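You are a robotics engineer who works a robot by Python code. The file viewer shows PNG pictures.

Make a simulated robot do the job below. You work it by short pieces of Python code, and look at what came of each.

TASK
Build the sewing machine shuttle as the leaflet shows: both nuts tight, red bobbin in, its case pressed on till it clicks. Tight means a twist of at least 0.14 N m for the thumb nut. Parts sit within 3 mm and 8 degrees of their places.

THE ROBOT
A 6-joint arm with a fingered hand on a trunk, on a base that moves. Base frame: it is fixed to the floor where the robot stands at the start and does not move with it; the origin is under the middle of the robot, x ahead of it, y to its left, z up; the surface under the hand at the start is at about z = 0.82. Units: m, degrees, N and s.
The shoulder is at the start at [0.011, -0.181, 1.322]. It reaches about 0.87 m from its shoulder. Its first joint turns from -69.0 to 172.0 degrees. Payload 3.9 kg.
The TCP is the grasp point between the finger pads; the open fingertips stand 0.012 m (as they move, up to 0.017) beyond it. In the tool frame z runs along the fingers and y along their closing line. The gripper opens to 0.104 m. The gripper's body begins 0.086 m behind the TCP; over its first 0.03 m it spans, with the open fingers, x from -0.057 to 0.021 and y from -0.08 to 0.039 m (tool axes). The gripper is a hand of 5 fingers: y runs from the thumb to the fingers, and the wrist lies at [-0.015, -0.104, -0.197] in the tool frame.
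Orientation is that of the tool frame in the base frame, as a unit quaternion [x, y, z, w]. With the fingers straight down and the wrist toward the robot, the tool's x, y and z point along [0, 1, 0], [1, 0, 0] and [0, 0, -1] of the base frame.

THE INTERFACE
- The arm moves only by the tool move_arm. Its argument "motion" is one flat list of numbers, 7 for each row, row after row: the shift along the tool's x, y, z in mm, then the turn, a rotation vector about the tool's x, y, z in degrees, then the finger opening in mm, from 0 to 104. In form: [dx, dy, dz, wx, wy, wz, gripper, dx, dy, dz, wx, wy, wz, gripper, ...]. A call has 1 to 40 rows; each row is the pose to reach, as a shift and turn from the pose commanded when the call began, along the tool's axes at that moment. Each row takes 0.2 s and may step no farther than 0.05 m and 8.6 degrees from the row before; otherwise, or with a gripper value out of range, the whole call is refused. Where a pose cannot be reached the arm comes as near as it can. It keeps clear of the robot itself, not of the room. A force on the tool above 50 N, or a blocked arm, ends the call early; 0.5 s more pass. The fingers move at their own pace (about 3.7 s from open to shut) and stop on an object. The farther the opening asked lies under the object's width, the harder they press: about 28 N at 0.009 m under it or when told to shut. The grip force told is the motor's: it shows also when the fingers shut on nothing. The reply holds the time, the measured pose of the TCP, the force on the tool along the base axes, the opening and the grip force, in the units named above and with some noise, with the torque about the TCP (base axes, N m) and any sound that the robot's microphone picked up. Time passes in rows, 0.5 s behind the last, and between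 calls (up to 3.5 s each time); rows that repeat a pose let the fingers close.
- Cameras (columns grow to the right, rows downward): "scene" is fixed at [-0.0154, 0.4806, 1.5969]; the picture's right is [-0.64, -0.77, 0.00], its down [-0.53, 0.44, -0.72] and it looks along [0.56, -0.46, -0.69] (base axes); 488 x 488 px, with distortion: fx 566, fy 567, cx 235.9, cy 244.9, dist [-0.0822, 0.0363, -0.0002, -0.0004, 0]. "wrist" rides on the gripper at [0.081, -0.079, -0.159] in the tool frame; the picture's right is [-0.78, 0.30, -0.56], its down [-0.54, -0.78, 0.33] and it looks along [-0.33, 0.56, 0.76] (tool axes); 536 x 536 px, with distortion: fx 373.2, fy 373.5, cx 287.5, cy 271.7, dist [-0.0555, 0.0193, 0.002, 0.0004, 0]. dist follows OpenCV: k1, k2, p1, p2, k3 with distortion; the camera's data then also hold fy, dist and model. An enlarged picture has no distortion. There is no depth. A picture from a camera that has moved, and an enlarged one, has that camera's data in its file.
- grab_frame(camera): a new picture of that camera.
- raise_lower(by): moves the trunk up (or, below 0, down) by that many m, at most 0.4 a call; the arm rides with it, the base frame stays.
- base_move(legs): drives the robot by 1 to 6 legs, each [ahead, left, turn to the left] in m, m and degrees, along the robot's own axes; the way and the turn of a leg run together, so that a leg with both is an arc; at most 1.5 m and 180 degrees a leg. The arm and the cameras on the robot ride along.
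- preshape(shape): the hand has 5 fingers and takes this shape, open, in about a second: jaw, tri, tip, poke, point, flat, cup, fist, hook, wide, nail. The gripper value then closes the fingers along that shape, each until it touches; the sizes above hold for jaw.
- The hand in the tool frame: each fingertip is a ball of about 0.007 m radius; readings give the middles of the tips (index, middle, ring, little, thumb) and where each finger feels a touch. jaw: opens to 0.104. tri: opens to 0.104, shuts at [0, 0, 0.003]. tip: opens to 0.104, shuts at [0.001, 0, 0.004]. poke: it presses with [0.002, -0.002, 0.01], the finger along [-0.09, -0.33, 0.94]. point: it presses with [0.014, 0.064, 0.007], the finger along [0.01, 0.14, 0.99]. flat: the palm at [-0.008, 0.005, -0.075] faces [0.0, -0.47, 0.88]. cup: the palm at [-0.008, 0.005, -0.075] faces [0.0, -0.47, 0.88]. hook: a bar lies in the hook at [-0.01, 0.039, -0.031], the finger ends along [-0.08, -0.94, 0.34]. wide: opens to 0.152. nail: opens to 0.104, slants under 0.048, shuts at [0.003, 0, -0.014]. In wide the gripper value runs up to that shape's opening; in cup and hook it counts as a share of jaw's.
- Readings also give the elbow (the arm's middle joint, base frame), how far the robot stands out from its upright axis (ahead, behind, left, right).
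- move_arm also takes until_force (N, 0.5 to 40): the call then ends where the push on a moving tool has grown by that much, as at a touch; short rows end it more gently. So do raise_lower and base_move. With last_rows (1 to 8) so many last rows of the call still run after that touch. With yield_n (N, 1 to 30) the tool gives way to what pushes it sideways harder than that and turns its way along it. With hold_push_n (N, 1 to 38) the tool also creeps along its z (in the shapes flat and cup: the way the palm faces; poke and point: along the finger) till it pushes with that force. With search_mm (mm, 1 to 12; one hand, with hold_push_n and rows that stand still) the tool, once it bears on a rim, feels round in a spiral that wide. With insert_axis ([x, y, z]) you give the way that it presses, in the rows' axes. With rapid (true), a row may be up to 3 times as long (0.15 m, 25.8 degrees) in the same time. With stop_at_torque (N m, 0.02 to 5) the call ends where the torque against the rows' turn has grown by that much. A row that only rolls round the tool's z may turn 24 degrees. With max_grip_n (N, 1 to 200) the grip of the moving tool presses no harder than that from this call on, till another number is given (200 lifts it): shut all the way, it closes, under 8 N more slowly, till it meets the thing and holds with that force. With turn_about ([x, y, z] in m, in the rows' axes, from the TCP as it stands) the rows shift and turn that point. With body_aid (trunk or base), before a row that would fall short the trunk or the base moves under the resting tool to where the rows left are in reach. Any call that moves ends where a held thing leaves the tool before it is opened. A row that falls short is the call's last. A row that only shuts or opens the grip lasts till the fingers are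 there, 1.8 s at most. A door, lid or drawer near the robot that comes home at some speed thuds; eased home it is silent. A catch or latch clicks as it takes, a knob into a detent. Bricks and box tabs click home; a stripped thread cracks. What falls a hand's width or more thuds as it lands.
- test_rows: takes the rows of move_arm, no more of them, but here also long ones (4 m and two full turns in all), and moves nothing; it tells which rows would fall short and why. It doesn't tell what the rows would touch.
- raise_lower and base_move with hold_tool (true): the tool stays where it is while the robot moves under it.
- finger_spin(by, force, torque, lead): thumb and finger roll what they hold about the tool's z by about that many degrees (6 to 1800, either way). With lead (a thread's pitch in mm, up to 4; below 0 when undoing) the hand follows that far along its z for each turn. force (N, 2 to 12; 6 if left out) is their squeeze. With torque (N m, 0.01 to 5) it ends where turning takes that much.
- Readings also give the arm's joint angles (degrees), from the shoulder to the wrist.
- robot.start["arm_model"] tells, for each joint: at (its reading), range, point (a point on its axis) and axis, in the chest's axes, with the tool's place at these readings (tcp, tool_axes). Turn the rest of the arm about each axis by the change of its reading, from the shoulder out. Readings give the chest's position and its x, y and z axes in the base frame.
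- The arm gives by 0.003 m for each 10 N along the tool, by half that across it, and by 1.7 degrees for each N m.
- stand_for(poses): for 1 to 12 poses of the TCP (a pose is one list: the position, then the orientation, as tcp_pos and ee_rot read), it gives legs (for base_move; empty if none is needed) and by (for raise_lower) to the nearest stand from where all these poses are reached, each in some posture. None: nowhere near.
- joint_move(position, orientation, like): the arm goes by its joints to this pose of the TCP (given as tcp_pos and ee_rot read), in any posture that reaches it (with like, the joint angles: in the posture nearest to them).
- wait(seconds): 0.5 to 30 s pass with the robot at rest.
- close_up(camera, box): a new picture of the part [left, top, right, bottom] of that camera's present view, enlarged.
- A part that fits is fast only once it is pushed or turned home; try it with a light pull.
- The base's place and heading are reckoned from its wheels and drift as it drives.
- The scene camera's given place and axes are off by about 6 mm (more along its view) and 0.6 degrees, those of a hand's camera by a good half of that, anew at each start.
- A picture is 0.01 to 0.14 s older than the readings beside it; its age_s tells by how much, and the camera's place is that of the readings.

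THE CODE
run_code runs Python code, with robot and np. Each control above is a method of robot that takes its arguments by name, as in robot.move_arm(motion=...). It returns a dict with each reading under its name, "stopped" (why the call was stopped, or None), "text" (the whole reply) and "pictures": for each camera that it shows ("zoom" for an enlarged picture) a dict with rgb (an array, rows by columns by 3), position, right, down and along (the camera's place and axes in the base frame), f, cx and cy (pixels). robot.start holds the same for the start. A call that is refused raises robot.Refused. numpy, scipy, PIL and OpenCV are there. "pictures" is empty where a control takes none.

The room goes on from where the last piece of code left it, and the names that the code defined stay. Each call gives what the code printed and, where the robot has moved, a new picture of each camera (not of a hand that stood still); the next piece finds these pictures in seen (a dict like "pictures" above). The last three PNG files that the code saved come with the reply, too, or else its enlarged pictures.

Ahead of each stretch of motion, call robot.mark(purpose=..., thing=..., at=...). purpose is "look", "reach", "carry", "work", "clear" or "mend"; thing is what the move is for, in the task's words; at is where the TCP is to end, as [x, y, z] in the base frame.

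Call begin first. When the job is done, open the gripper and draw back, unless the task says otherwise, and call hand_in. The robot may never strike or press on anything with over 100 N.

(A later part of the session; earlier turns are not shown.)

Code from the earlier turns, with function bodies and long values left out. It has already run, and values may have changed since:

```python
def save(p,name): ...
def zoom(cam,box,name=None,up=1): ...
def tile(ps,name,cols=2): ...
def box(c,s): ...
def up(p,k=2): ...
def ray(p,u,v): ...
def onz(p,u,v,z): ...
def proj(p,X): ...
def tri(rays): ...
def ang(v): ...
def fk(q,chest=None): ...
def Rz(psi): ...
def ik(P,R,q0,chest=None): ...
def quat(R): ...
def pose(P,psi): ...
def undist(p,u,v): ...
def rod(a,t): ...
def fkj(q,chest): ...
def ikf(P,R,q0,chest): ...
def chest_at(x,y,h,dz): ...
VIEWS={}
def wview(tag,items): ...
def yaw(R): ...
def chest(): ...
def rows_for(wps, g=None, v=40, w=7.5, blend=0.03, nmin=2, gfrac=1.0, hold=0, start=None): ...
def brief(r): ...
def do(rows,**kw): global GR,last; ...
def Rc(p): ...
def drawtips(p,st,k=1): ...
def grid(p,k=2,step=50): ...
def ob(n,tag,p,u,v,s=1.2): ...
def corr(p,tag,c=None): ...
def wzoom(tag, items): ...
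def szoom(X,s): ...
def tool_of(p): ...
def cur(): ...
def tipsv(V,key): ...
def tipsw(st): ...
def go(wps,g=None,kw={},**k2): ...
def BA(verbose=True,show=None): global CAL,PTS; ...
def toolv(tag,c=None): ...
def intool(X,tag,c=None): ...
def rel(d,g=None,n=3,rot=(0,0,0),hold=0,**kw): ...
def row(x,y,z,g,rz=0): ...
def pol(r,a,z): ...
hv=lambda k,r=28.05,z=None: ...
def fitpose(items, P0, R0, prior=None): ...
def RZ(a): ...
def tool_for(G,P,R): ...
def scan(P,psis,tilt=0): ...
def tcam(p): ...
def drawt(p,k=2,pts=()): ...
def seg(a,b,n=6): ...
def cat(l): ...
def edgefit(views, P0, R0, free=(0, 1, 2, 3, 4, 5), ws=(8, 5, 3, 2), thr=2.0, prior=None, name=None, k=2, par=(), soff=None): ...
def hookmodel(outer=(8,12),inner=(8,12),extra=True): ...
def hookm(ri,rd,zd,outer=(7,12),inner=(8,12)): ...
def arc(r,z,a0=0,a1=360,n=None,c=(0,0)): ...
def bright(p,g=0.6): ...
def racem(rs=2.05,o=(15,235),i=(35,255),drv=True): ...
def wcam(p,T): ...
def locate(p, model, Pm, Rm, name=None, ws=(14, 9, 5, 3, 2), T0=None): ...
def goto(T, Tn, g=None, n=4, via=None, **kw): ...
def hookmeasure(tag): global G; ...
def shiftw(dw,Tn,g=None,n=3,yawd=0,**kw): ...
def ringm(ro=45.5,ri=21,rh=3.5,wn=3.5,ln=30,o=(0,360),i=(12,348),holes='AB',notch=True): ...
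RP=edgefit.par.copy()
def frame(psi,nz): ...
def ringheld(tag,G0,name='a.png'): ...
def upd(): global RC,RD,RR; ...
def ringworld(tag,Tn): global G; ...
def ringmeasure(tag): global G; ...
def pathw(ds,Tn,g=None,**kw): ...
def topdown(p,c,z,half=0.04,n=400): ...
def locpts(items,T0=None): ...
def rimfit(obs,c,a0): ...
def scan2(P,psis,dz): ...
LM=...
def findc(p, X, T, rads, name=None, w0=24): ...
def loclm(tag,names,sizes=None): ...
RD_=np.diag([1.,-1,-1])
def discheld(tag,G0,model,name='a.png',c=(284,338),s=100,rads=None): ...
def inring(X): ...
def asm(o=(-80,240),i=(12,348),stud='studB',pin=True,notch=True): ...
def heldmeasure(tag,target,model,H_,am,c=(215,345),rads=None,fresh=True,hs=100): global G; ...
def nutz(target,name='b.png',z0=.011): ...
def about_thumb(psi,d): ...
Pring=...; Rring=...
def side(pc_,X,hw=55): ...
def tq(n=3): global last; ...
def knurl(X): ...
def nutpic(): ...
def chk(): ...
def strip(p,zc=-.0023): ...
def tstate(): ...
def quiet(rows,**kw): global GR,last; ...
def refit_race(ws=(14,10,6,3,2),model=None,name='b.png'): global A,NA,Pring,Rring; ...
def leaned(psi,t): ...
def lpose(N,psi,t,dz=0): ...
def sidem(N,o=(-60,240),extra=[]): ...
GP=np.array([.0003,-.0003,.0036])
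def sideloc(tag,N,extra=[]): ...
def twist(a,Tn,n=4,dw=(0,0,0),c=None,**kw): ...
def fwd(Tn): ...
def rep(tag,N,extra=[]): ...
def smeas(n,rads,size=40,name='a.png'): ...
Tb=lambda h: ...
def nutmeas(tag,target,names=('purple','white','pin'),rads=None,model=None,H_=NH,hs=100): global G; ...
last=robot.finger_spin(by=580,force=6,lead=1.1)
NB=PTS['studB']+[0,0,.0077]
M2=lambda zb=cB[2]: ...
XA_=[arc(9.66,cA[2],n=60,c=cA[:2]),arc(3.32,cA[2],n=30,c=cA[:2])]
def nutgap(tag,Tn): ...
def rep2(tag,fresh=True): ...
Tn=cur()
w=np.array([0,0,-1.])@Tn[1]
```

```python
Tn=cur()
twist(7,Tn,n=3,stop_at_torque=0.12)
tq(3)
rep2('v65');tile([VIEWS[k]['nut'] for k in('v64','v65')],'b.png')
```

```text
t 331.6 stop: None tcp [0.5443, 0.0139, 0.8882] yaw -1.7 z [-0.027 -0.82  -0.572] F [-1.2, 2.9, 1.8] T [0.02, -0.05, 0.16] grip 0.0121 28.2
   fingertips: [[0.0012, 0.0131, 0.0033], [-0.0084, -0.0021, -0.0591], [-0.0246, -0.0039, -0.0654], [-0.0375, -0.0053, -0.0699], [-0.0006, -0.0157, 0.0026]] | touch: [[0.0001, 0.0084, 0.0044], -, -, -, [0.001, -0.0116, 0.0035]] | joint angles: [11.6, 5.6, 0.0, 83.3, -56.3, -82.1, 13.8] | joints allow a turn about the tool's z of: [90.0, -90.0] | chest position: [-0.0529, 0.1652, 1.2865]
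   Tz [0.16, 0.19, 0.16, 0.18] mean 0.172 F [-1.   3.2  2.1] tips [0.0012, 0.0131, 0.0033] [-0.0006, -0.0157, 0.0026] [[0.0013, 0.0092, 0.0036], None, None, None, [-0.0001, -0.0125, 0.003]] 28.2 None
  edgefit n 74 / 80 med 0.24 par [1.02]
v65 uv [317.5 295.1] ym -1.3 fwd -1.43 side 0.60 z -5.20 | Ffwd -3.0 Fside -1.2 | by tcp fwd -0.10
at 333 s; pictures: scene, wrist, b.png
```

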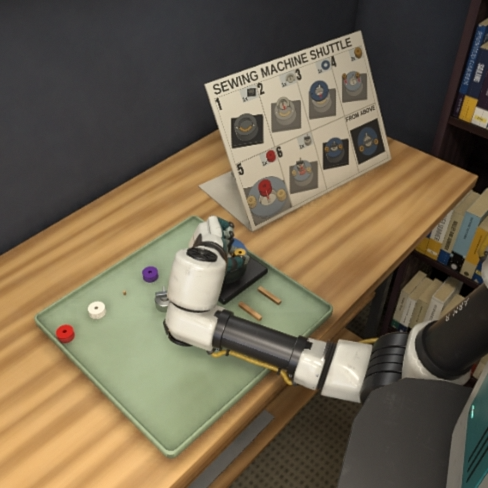

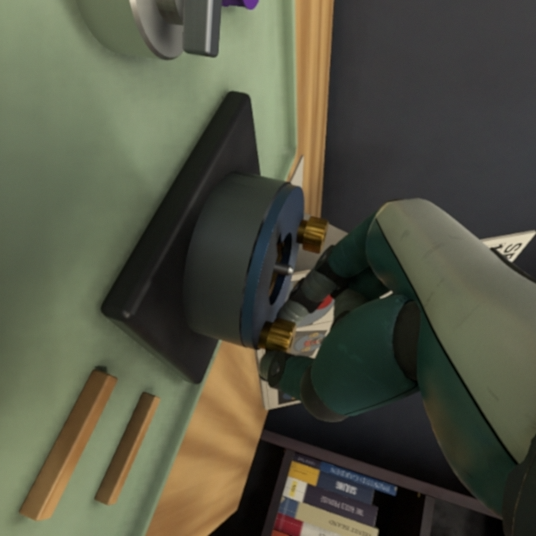

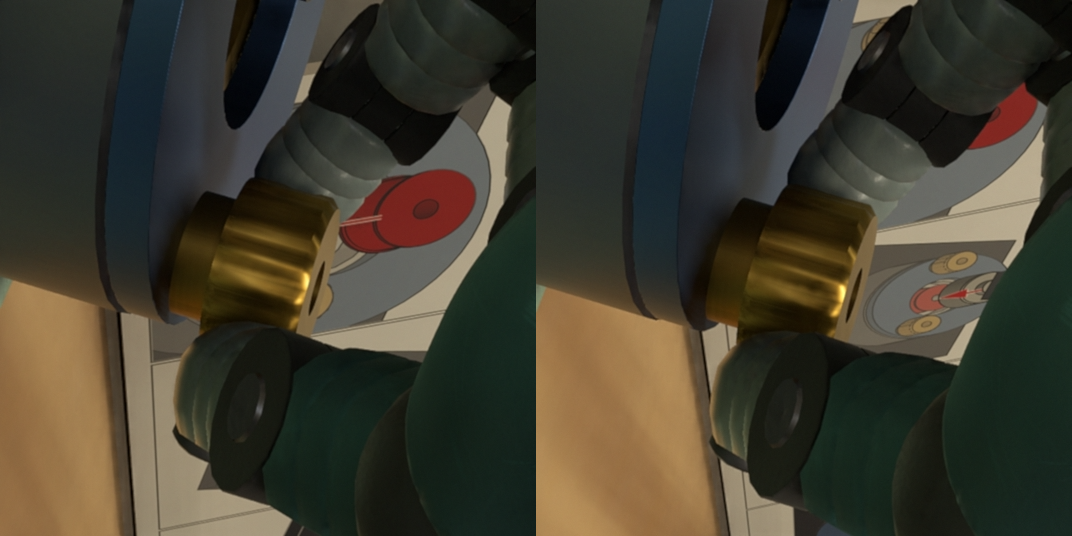

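```python
print(last['elbow'])
Tn=cur()
twist(8,Tn,n=3,dw=.2*fwd(Tn),stop_at_torque=0.1)
tq(2)
rep2('v66');tile([VIEWS[k]['nut'] for k in('v65','v66')],'b.png')
```

```text
[0.1649, 0.0507, 0.9674]
t 334.0 stop: None tcp [0.5447, 0.0137, 0.8883] yaw -9.8 z [-0.138 -0.807 -0.574] F [-0.6, 2.6, 1.1] T [0.03, -0.06, 0.22] grip 0.0117 27.9
   fingertips: [[0.0012, 0.0131, 0.0033], [-0.0084, -0.0021, -0.0591], [-0.0246, -0.0039, -0.0654], [-0.0375, -0.0053, -0.0699], [-0.0016, -0.0154, 0.0027]] | touch: [[0.0009, 0.0097, 0.0039], -, -, -, [-0.0002, -0.0127, 0.0021]] | joint angles: [16.0, 5.4, 0.0, 77.2, -57.6, -87.8, 19.1] | joints allow a turn about the tool's z of: [80.0, -90.0] | chest position: [-0.0526, 0.1656, 1.2863]
   Tz [0.22, 0.23, 0.19] mean 0.213 F [0.6 3.3 1.1] tips [0.0012, 0.0131, 0.0033] [-0.0016, -0.0154, 0.0027] [[0.0004, 0.0085, 0.0042], None, None, None, [-0.0004, -0.0126, 0.0014]] 28.2 None
  edgefit n 74 / 80 med 0.29 par [1.02]
v66 uv [316.3 295.4] ym -1.1 fwd -1.96 side 0.45 z -5.01 | Ffwd -3.6 Fside 0.1 | by tcp fwd -0.23
at 335 s; pictures: scene, wrist, b.png
```

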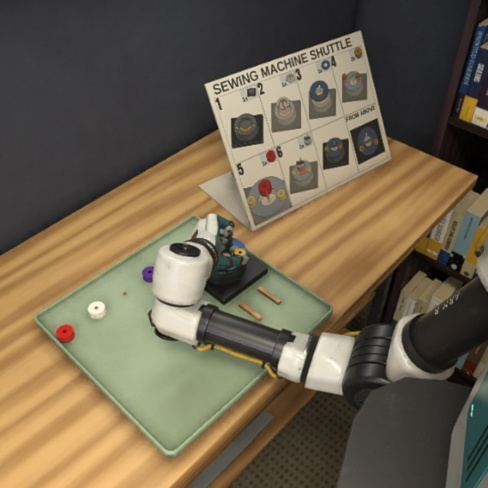

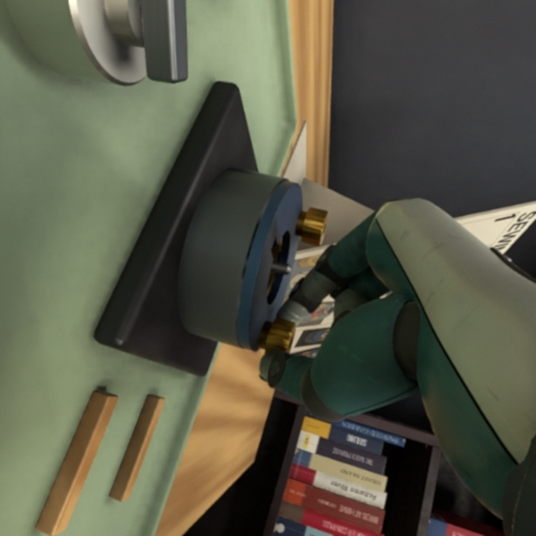

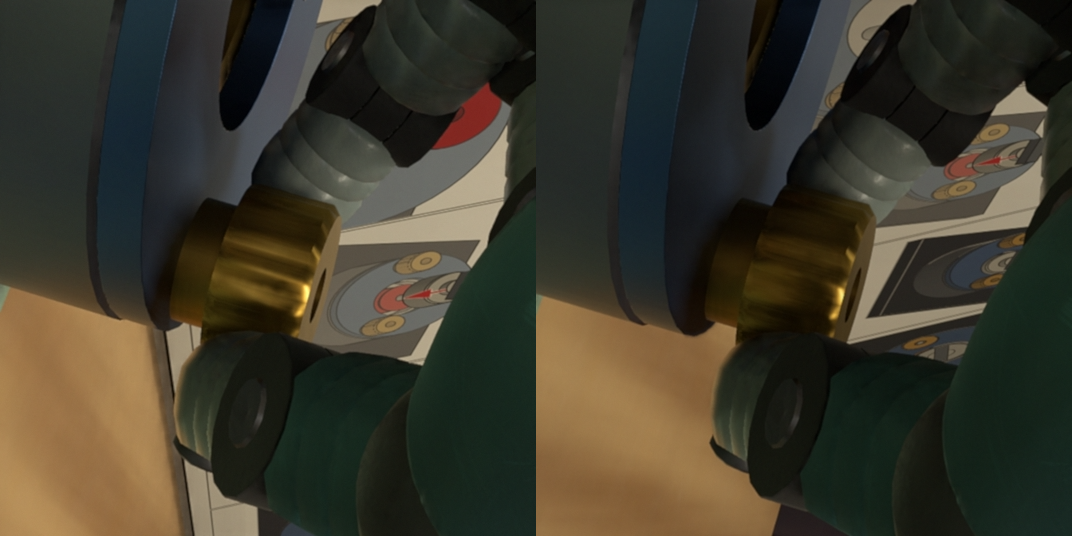

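```python
Xr=smeas('red',LM['red'],60,name='c.png')
assert np.linalg.norm(Xr-PTS['red'])<.002
Tn=cur();P,R=Tn
robot.mark(purpose='clear',thing='second thumb nut',at=[float(x) for x in P+[0,0,.03]])
pathw([(0,0,0),(0,0,0),(0,0,0),(0,0,1),(0,0,10),(0,0,28)],Tn,g=30)
Tg=(PTS['red']+[0,0,.0008]-Rz(10)@[.0005,0,0],Rz(10))
robot.mark(purpose='reach',thing='red bobbin',at=[float(x) for x in Tg[0]])
go([(Tg[0]+[0,-.01,.07],10),(Tg[0]+[0,0,.018],10)],g=39)
Tn=loclm('v67',['red']);print((PTS['red']-Tn[0])@Tn[1]*1e3)
refit_race();nutz(PTS['studB'],name='c.png',z0=.008)
```

```text
edgefit n 80 / 80 med 0.03 par [1.]
red [0.6208 0.3237 0.8392] [ 0.3298 -0.5393  0.    ]
t 337.9 stop: None tcp [0.5424, 0.0106, 0.9161] yaw -10.2 z [-0.144 -0.808 -0.572] F [0.0, -0.1, -0.6] T [-0.06, 0.01, 0.01] grip 0.0313 0.0
   fingertips: [[-0.0001, 0.0219, 0.0036], [-0.0083, -0.0028, -0.0484], [-0.0252, -0.0071, -0.0557], [-0.0372, -0.0078, -0.0621], [-0.0009, -0.0251, 0.0035]] | joint angles: [16.6, 5.8, 0.0, 81.8, -57.1, -90.8, 14.8] | joints allow a turn about the tool's z of: [70.0, -80.0] | chest position: [-0.0517, 0.166, 1.2854]
   cam-tcp [0.5434 0.01   0.9152]
rows 12 margin 16.5
t 340.7 stop: None tcp [0.6208, 0.3275, 0.8582] yaw 10.0 z [-0.007  0.001 -1.   ] F [0.6, 0.6, 0.4] T [0.0, 0.01, 0.02] grip 0.0382 0.0
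   fingertips: [[0.0006, 0.0264, 0.0042], [-0.0081, -0.0039, -0.0473], [-0.0252, -0.0071, -0.0557], [-0.0372, -0.0078, -0.0621], [0.0002, -0.0282, 0.0027]] | joint angles: [36.3, -7.0, 0.0, 60.8, -21.4, -63.1, 26.7] | joints allow a turn about the tool's z of: [50.0, -80.0] | chest position: [-0.0517, 0.167, 1.2867]
   cam-tcp [0.6205 0.3275 0.8575] err mm [-0.   3.8 -0.5] yaw 10.00 z [-0.0068 -0.     -1.    ]
cam in tool [ 0.081 -0.079 -0.159]
  edgefit n 80 / 80 med 0.22 par [1.01]
  tool fix [-0.14  1.53 -0.65  0.    0.   -0.  ] res [-0.1 -0. ]
[-4.7668 -0.6231 17.6023]
  edgefit n 164 / 165 med 0.24 par []
ring moved [-0.0267 -0.3768  0.    ] -0.09326951669245886
RC [0.5752 0.0264 0.8695] 95.15135188979302 pin [ 0.0815 -0.5819 11.1456]
  edgefit n 80 / 80 med 0.25 par [1.01]
nut top above stud top mm 8.0 miss px 1.6
at 341 s; pictures: scene, wrist, a.png, b.png, c.png
```

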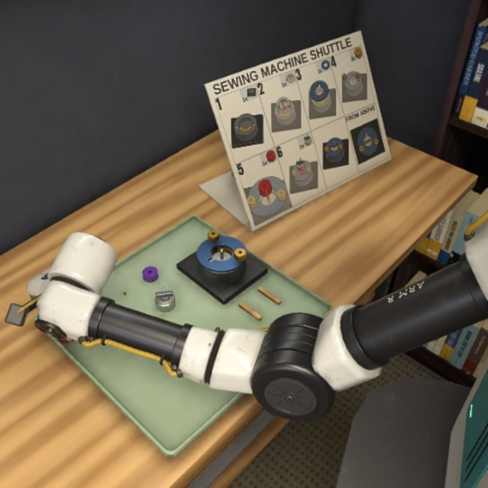

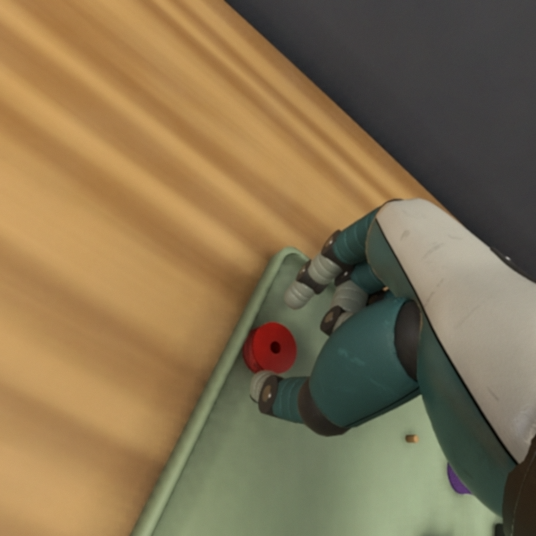

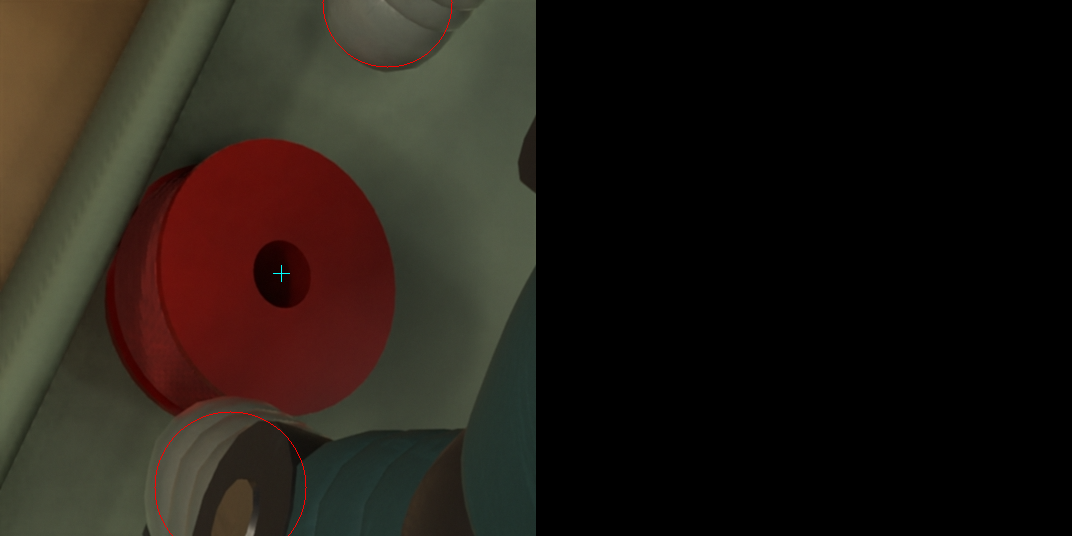

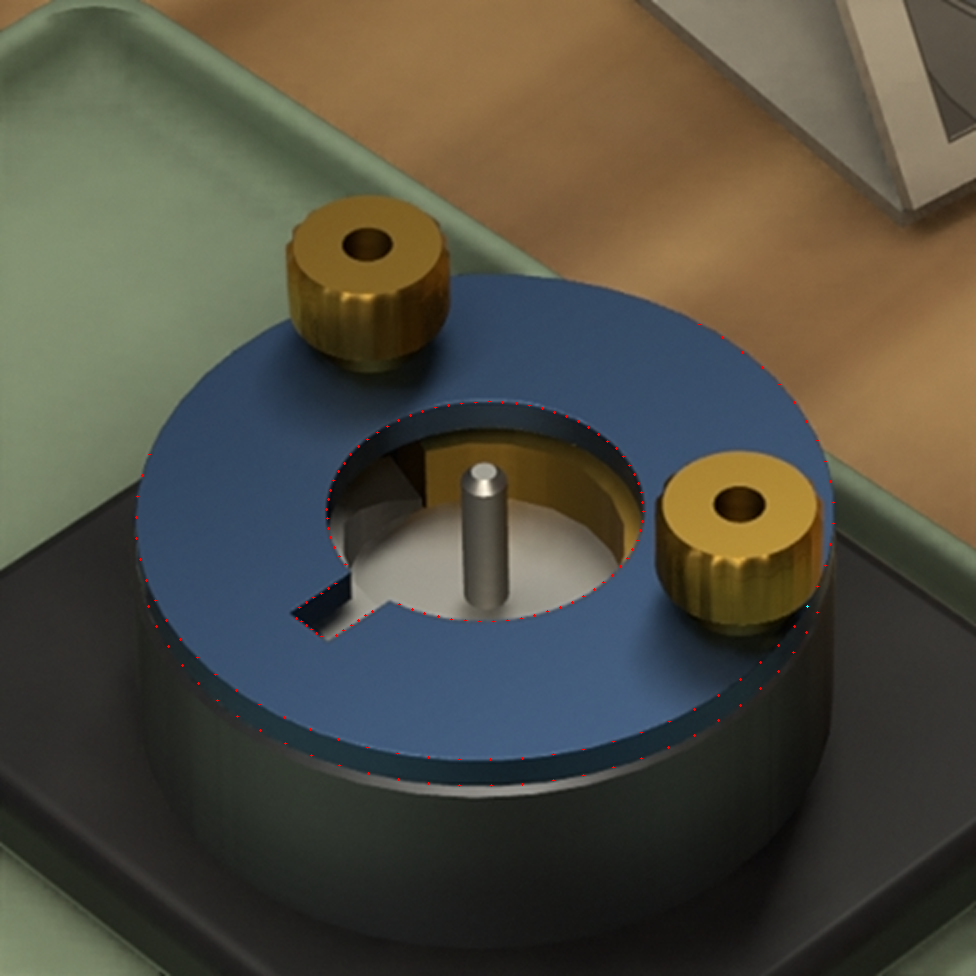

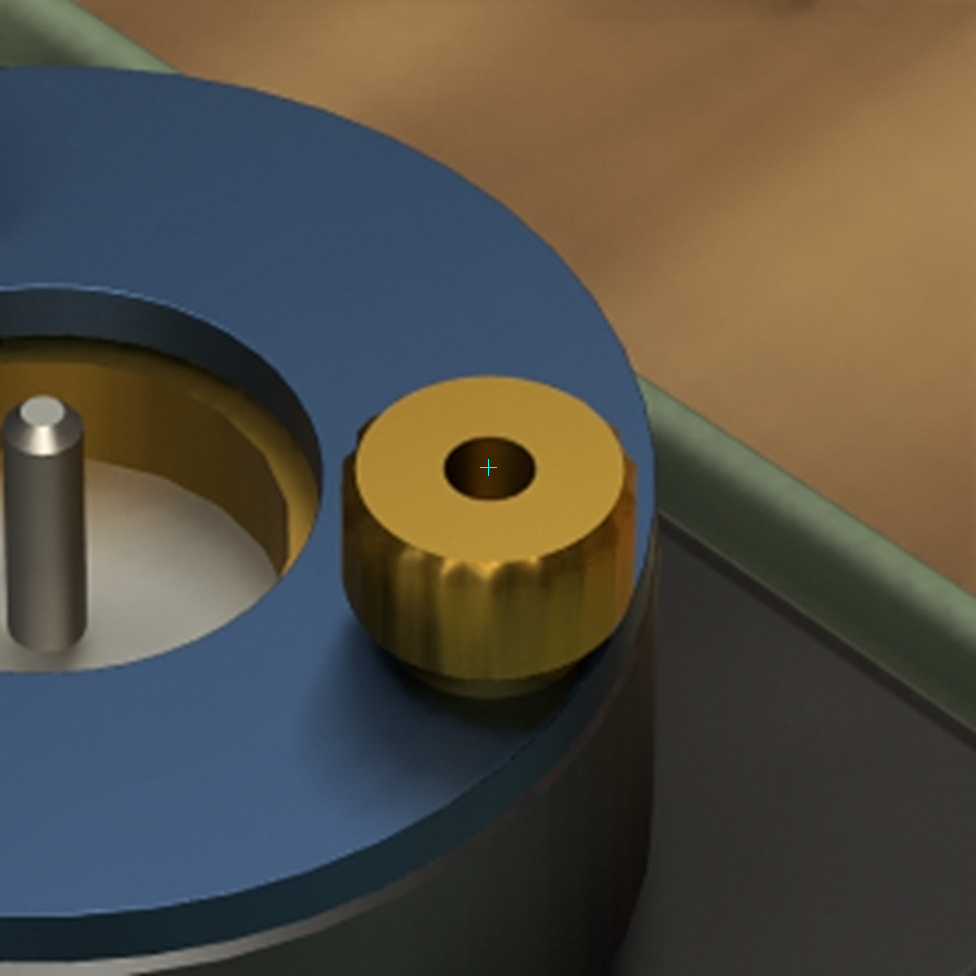

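```python
print(LM['red'])
BM=cat([arc(r_,0,n=80) for r_,_,_ in LM['red']])
Gb=discheld('v67',((PTS['red']-Tn[0])@Tn[1],RD_),BM,c=(275,345),rads=LM['red'],name=None)
do([row(-2.5,-.2,2,39),row(-4.2,-.3,6,39),row(-4.2,-.3,11,39),row(-4.2,-.3,15.3,39)],until_force=4)
Tn=loclm('v68',['red']);print((PTS['red']-Tn[0])@Tn[1]*1e3)
Gb=discheld('v68',((PTS['red']-Tn[0])@Tn[1],RD_),BM,rads=LM['red'],name='b.png',s=120)
```

```text
[(3.53, 0, 360), (14.5, 0, 360)]
  edgefit n 80 / 80 med 0.13 par [1.]
  edgefit n 160 / 160 med 0.02 par []
held in tool [-4.77 -0.64 17.58] [ 0.0034 -0.002  -1.    ] tilt 0.2
t 342.0 stop: None tcp [0.6203, 0.3214, 0.8425] yaw 10.0 z [-0.007  0.001 -1.   ] F [-0.4, 1.3, -0.7] T [0.0, -0.01, -0.02] grip 0.0382 0.1
   fingertips: [[0.0006, 0.0264, 0.0042], [-0.0081, -0.0039, -0.0473], [-0.0252, -0.0071, -0.0557], [-0.0372, -0.0078, -0.0621], [0.0002, -0.0282, 0.0027]] | joint angles: [35.4, -6.3, 0.0, 59.4, -21.1, -60.8, 27.2] | joints allow a turn about the tool's z of: [50.0, -80.0] | chest position: [-0.0518, 0.1669, 1.2867]
cam in tool [ 0.081 -0.079 -0.159]
  edgefit n 80 / 80 med 0.22 par [1.]
  tool fix [-0.58  0.03 -0.34 -0.    0.    0.  ] res [-0.  0.]
[0.799  0.703  2.4076]
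  edgefit n 80 / 80 med 0.21 par [1.]
  edgefit n 160 / 160 med 0.21 par []
held in tool [1.01 0.47 1.95] [ 0.0018 -0.0009 -1.    ] tilt 0.1
at 342 s; pictures: scene, wrist, a.png, b.png
```

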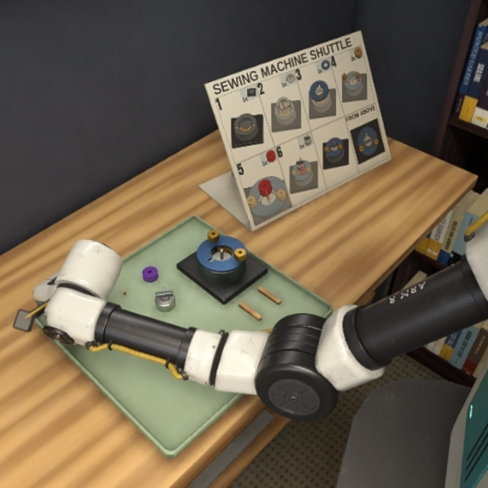

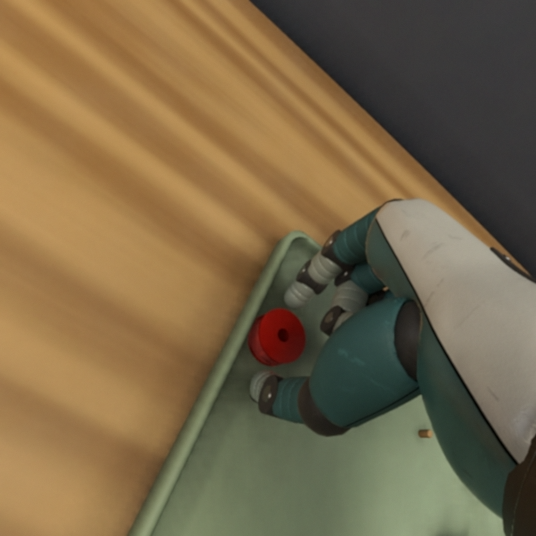

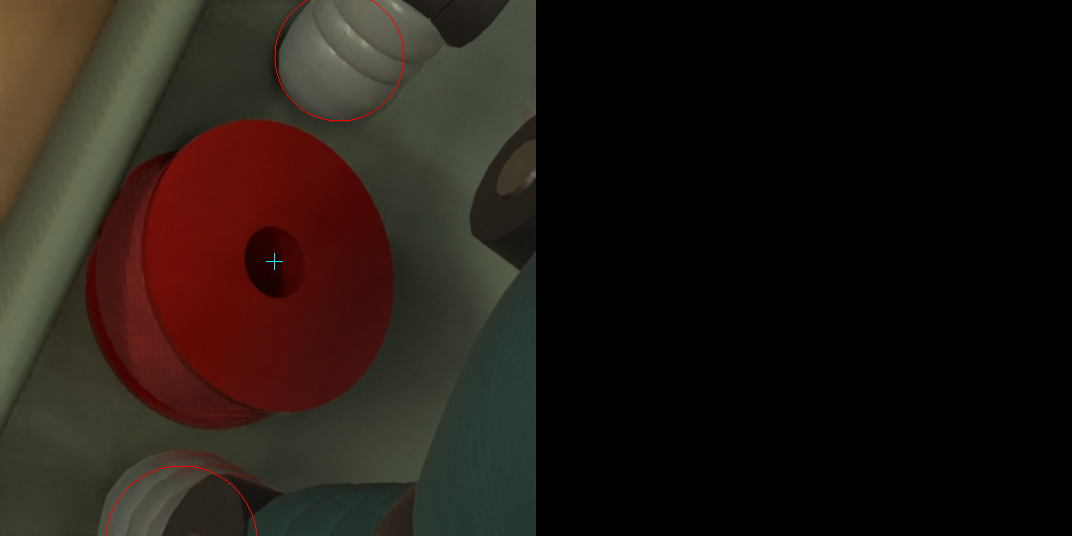

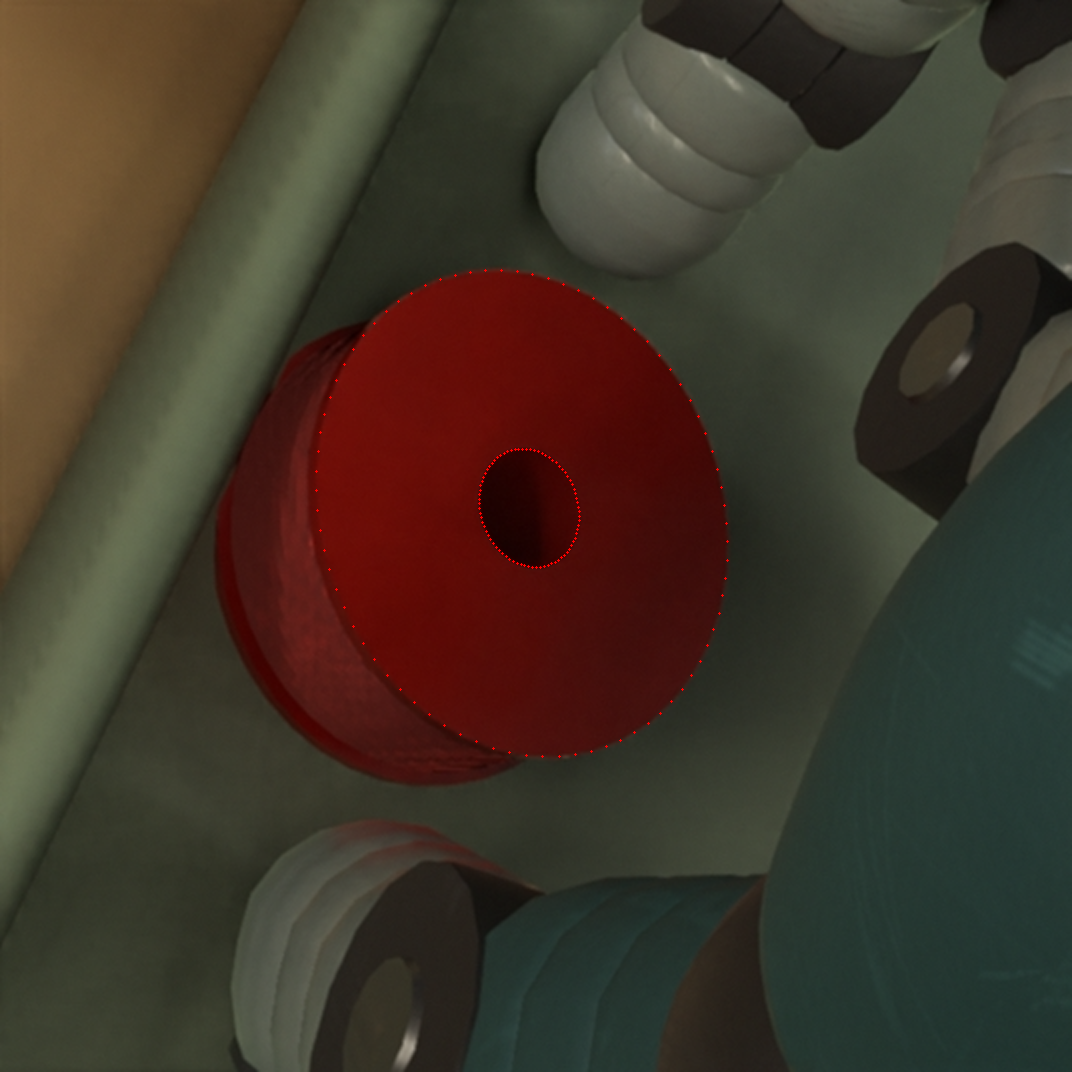

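```python
do([row(.3,.3,1.9,0)]*8,max_grip_n=5.5)
G=discheld('v69',(np.array([.0006,0,.0002]),RD_),BM,rads=LM['red'],name='b.png',s=120)
```

```text
t 343.7 stop: None tcp [0.6212, 0.3221, 0.8408] yaw 10.0 z [-0.007  0.001 -1.   ] F [0.3, -0.3, 0.2] T [-0.05, -0.04, 0.05] grip 0.0248 5.4
   mean force: [-0.01, 0.01, 0.1] | fingertips: [[0.001, 0.0205, 0.0042], [-0.0077, -0.0029, -0.0553], [-0.0253, -0.0064, -0.0632], [-0.036, -0.0069, -0.0677], [0.0005, -0.019, 0.003]] | touch: [[0.0001, 0.0158, 0.0037], -, -, -, [0.001, -0.0143, 0.0029]] | joint angles: [35.6, -6.3, 0.0, 58.8, -21.1, -60.3, 27.4] | joints allow a turn about the tool's z of: [50.0, -80.0] | chest position: [-0.0517, 0.167, 1.2867]
  edgefit n 71 / 80 med 0.2 par [1.]
  edgefit n 146 / 160 med 0.23 par []
held in tool [1.   1.11 0.03] [-0.0006  0.0138 -0.9999] tilt 0.8
at 344 s; pictures: scene, wrist, b.png
```

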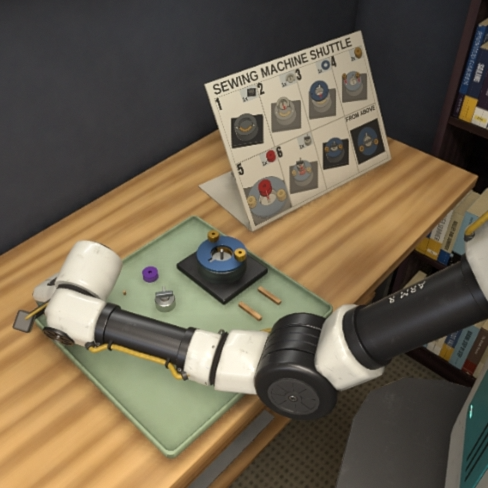

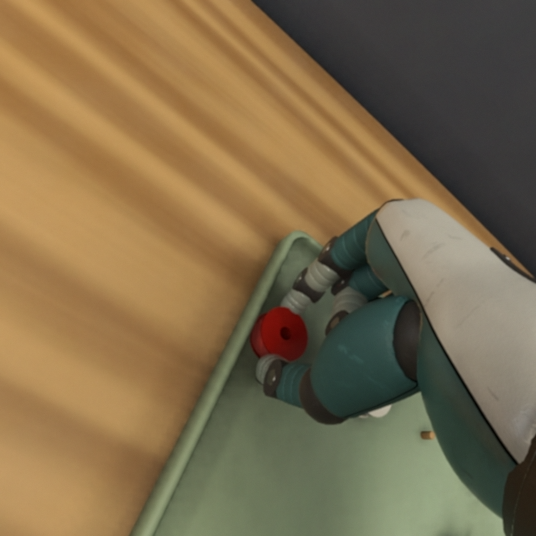

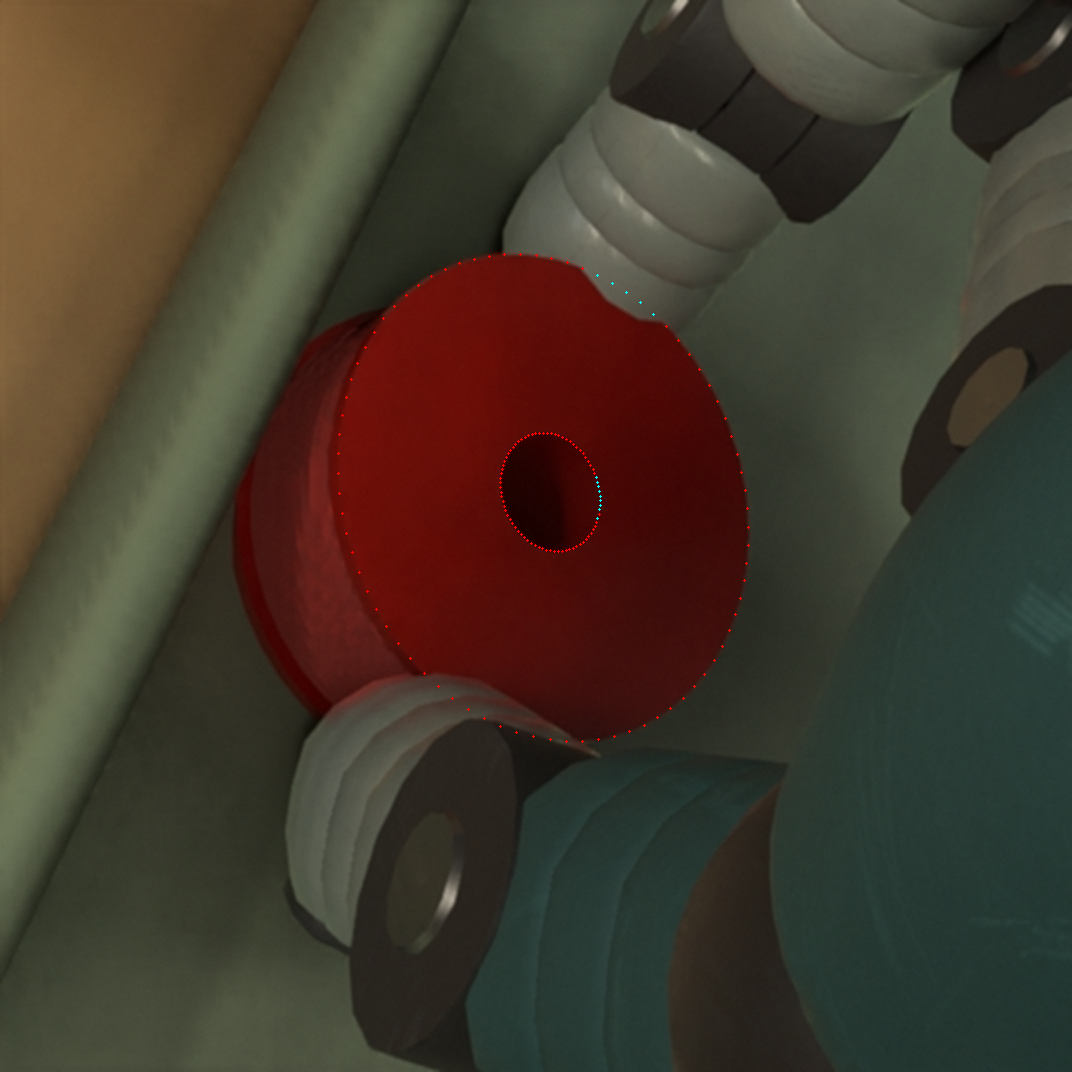

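```python
BH=.0127;Pin=PTS['pin'];P,R=cur()
Tb=lambda h:Pin+[0,0,BH+h]-Rz(80)@G[0]
robot.mark(purpose='carry',thing='red bobbin',at=[float(x) for x in Tb(-.006)])
go([(P+[0,-.004,.06],12),(Tb(.033),80),(Tb(.008),80)],v=32,blend=.035)
Tn,P,R=nutmeas('v70',Pin,names=('purple','white'),rads=LM['red'],model=BM,H_=BH,hs=120)
```

```text
rows 15 margin 17.0
t 347.1 stop: None tcp [0.5744, 0.0238, 0.9031] yaw 79.8 z [ 0.004 -0.002 -1.   ] F [0.2, -0.3, 0.4] T [0.02, -0.01, 0.01] grip 0.0243 5.5
   fingertips: [[0.001, 0.0205, 0.0042], [-0.0071, -0.0022, -0.0573], [-0.0251, -0.0057, -0.0643], [-0.0377, -0.006, -0.0693], [0.0005, -0.019, 0.003]] | touch: [[0.0003, 0.0165, 0.0047], -, -, -, [0.0011, -0.0122, 0.0029]] | joint angles: [11.5, 52.7, 0.0, 89.4, 80.5, -76.2, -50.9] | joints allow a turn about the tool's z of: [160.0, -40.0] | chest position: [-0.051, 0.1647, 1.2858]
   cam-tcp [0.5737 0.025  0.903 ] err mm [-2.4  0.4  1.6] yaw 79.87 z [ 0.0071 -0.0028 -1.    ]
  edgefit n 76 / 80 med 0.21 par [0.99]
  edgefit n 149 / 160 med 0.24 par []
held in tool [0.87 1.19 0.27] [-0.0018  0.0146 -0.9999] tilt 0.8
cam in tool [ 0.081 -0.079 -0.159]
  edgefit n 41 / 80 med 0.67 par [1.01]
  edgefit n 80 / 80 med 0.24 par [1.01]
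  tool fix [ 4.79  4.51  1.55 -1.07 -0.11  0.64] res [ 5.1 -0.5 -6.8  0.5]
  edgefit n 176 / 320 med 0.23 par []
wrist only [ 2.47  5.01 23.61] both: top [ 3.03  5.4  22.67] axis [-0.0154  0.0328  0.9993] bottom [3.22 4.98 9.98] in tool [0.4031 1.6871 1.2132]
at 347 s; pictures: scene, wrist, a.png, b.png
```

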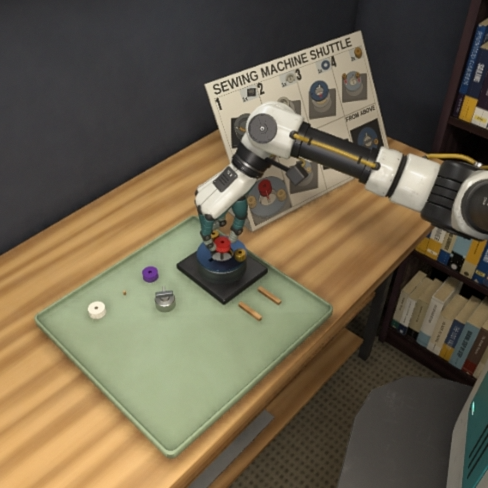

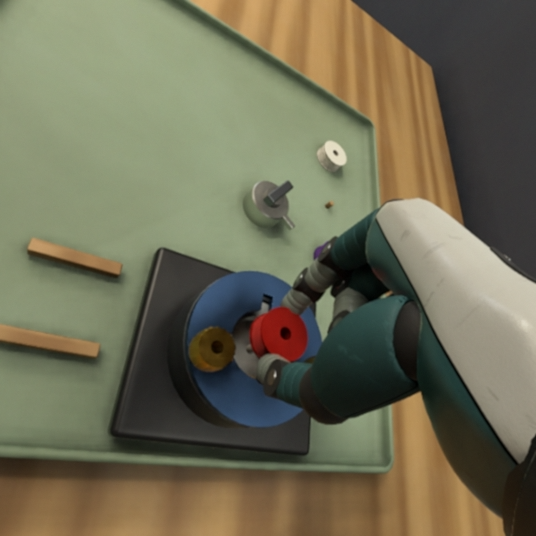

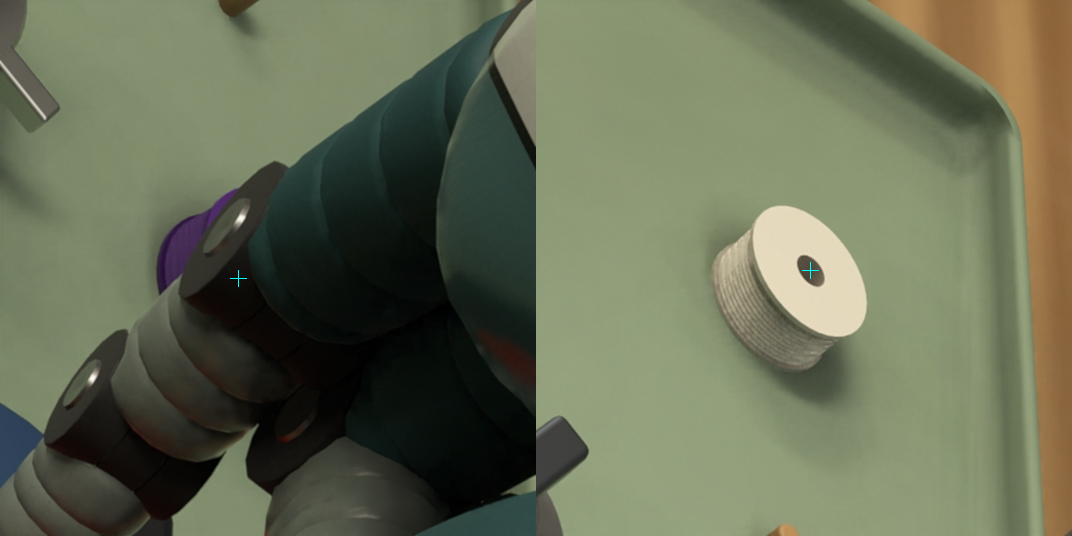

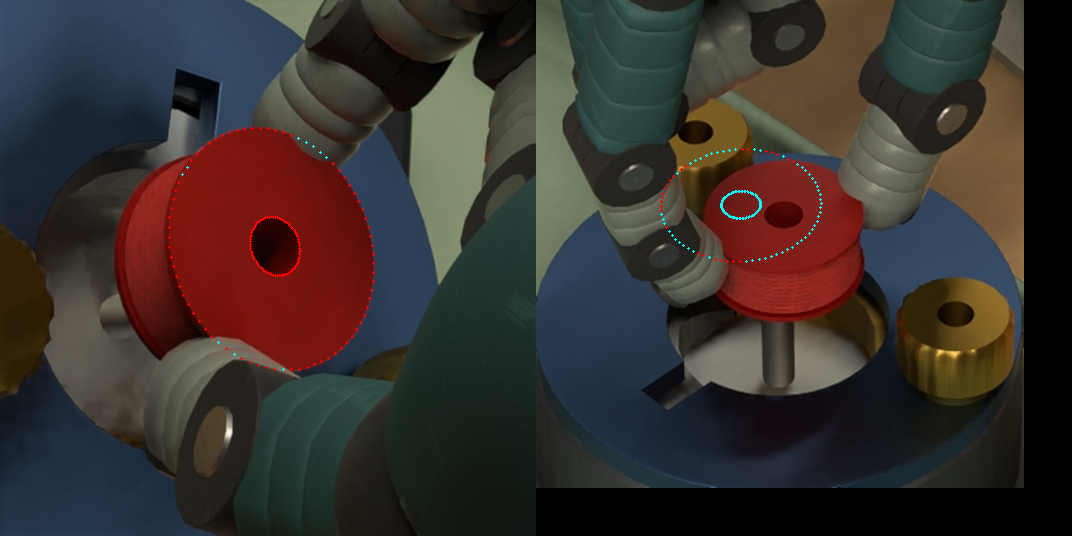

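```python
PTS['nutB']=PTS['studB']+[0,0,.0077];LM['nutB']=LM['nut1']
PTS['nutB']=smeas('nutB',LM['nutB'],40,name='c.png');NB=PTS['nutB'];cB=inring(NB)
TOPM=cat([arc(RP[0],0,-15,75),arc(RP[0],0,140,215),arc(RP[1],0,12,85),arc(RP[1],0,120,175),ringm(*RP,o=(0,10),i=(12,20),holes=''),arc(9.66,cB[2],n=60,c=cB[:2]),arc(3.32,cB[2],n=30,c=cB[:2])])
def toploc(tag):
    T=loclm(tag,['nutB','white']);wview(tag,{'race':((255,345),190)})
    return locate(VIEWS[tag]['race'],TOPM,Pring,Rring,name='a.png',ws=(4,3,2),T0=T)
def bobmeas(tag):
    global G
    G=discheld(tag,G,BM,name=None,rads=LM['red'],s=120);T=toploc(tag)
    s=szoom(Pin+[0,0,.008],50);q=corr(s,'s');P0=T[0]+T[1]@G[0]
    P,R=edgefit([(wcam(VIEWS[tag]['held'],T),BM),(q,BM)],P0,T[1]@G[1],free=(0,1,2,3,4),name='b.png',k=1,ws=(12,8,5,3,2))
    print('wrist only',((P0-Pin)*1e3).round(2),'both: top',((P-Pin)*1e3).round(2),'axis',R[:,2],'bottom',((P-R[:,2]*BH-Pin)*1e3).round(2),'in tool',(P-T[0])@T[1]*1e3,'tcp z',T[0][2])
    return T,P,R
Tn,P,R=bobmeas('v70')
```

```text
edgefit n 78 / 80 med 0.2 par [1.]
nutB [0.5421 0.0104 0.8901] [ 0.0809 -0.3764  0.    ]
  edgefit n 76 / 80 med 0.2 par [1.]
  edgefit n 151 / 160 med 0.22 par []
held in tool [0.87 1.19 0.28] [-0.0017  0.0155 -0.9999] tilt 0.9
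cam in tool [ 0.081 -0.079 -0.159]
  edgefit n 76 / 80 med 0.2 par [1.01]
  edgefit n 80 / 80 med 0.24 par [1.01]
  tool fix [-0.63 -0.79 -0.47 -0.03  0.04  0.16] res [ 0.1  0.1 -0.2 -0.1]
  edgefit n 183 / 182 med 0.24 par []
  tool fix [ 0.58  0.42 -1.34] [ 0.3  -0.49  0.  ]
  edgefit n 299 / 320 med 0.43 par []
wrist only [-2.36  0.15 20.28] both: top [-2.63 -0.05 20.79] axis [-0.0207  0.0303  0.9993] bottom [-2.37 -0.44  8.09] in tool [ 1.0934  0.9486 -0.2382] tcp z 0.9011781787596066
at 347 s; pictures: c.png, a.png, b.png
```

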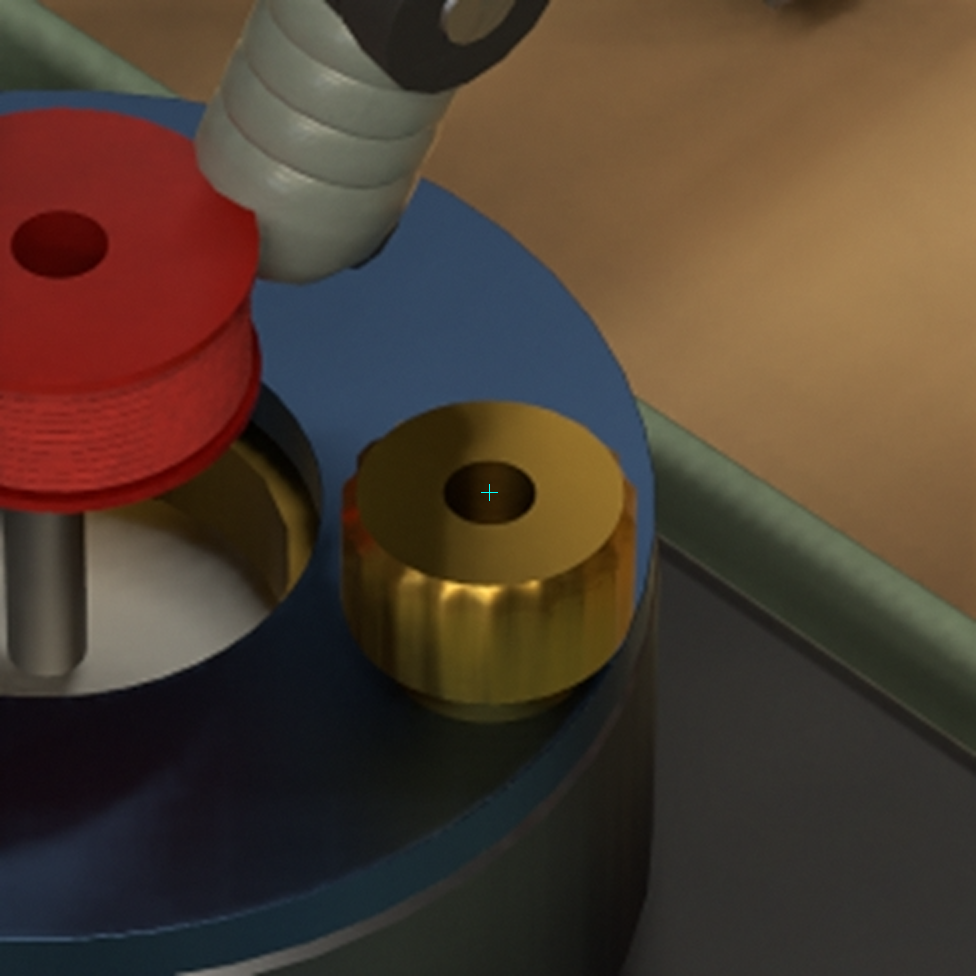

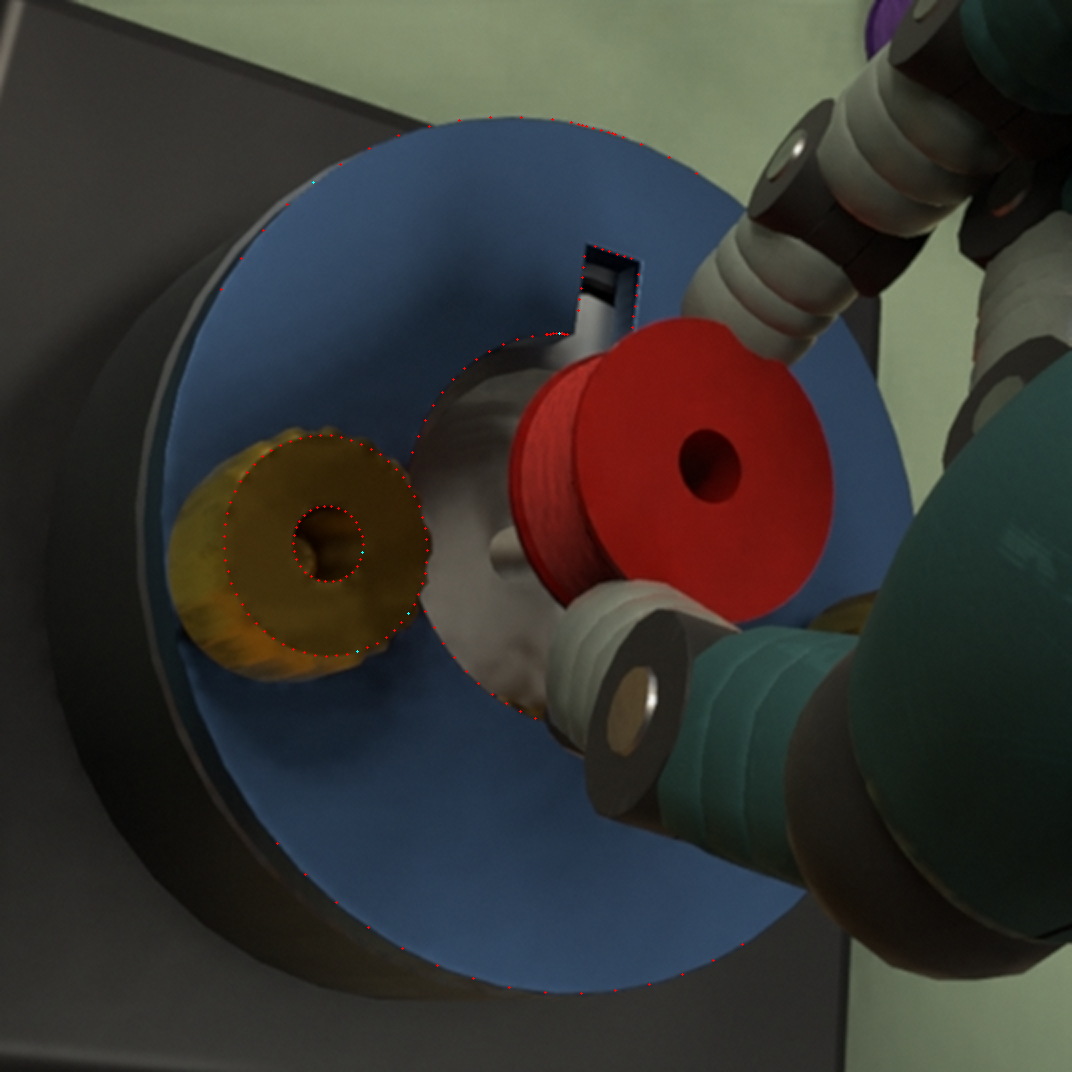

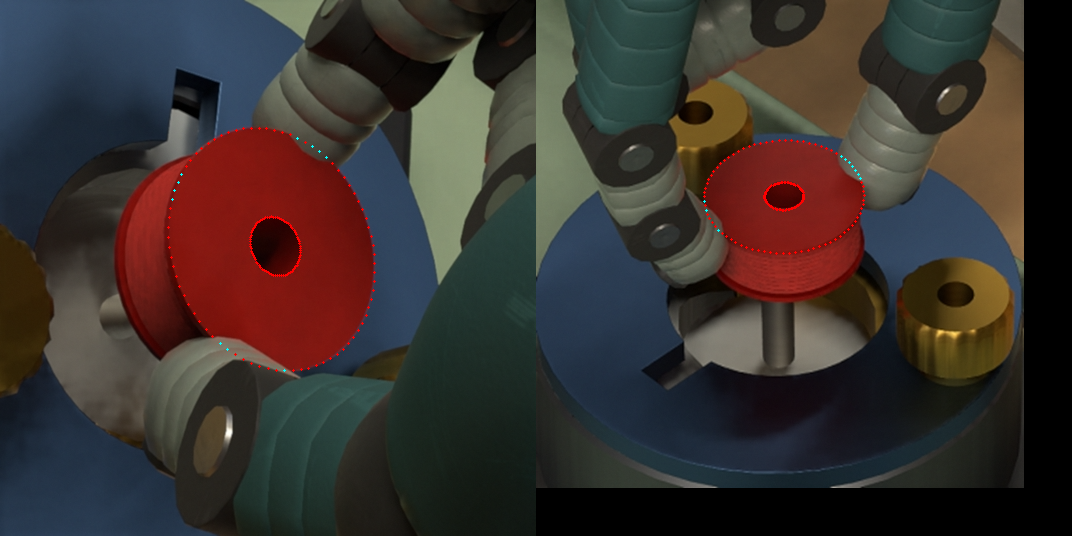

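```python
shiftw((1.9,.2,-6),Tn,n=3,until_force=3)
Tn,P,R=bobmeas('v71')
```

```text
t 348.0 stop: None tcp [0.5753, 0.0219, 0.8971] yaw 79.7 z [ 0.004 -0.004 -1.   ] F [0.2, -0.2, -0.6] T [0.04, -0.02, -0.01] grip 0.0243 5.7
   fingertips: [[0.001, 0.0205, 0.0042], [-0.0071, -0.0022, -0.0573], [-0.0251, -0.0057, -0.0643], [-0.0377, -0.006, -0.0693], [0.0005, -0.019, 0.003]] | touch: [[0.0001, 0.0166, 0.0042], -, -, -, [0.0005, -0.0129, 0.0029]] | joint angles: [11.9, 51.9, 0.0, 88.3, 79.8, -76.3, -51.8] | joints allow a turn about the tool's z of: [160.0, -40.0] | chest position: [-0.0511, 0.1646, 1.2858]
   cam-tcp [0.5744 0.0236 0.8959] yaw 79.83 z [ 0.0042 -0.0034 -1.    ]
  edgefit n 75 / 80 med 0.25 par [1.]
  edgefit n 150 / 160 med 0.23 par []
held in tool [ 1.19  0.86 -0.36] [-0.0025  0.0221 -0.9998] tilt 1.3
cam in tool [ 0.081 -0.079 -0.159]
  edgefit n 77 / 80 med 0.16 par [1.01]
  edgefit n 80 / 80 med 0.25 par [1.01]
  tool fix [ 0.04 -0.61 -0.02 -0.    0.01  0.07] res [ 0.   0.  -0.1 -0.1]
  edgefit n 184 / 182 med 0.22 par []
  tool fix [ 0.5   0.39 -0.93] [ 0.18 -0.54  0.01]
  edgefit n 267 / 320 med 0.35 par []
wrist only [-1.35 -1.33 14.66] both: top [-1.6  -1.49 15.1 ] axis [-0.0181  0.0417  0.999 ] bottom [-1.37 -2.02  2.41] in tool [ 1.3972  0.6665 -0.8046] tcp z 0.8949276121941621
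at 348 s; pictures: scene, wrist, a.png, b.png
```

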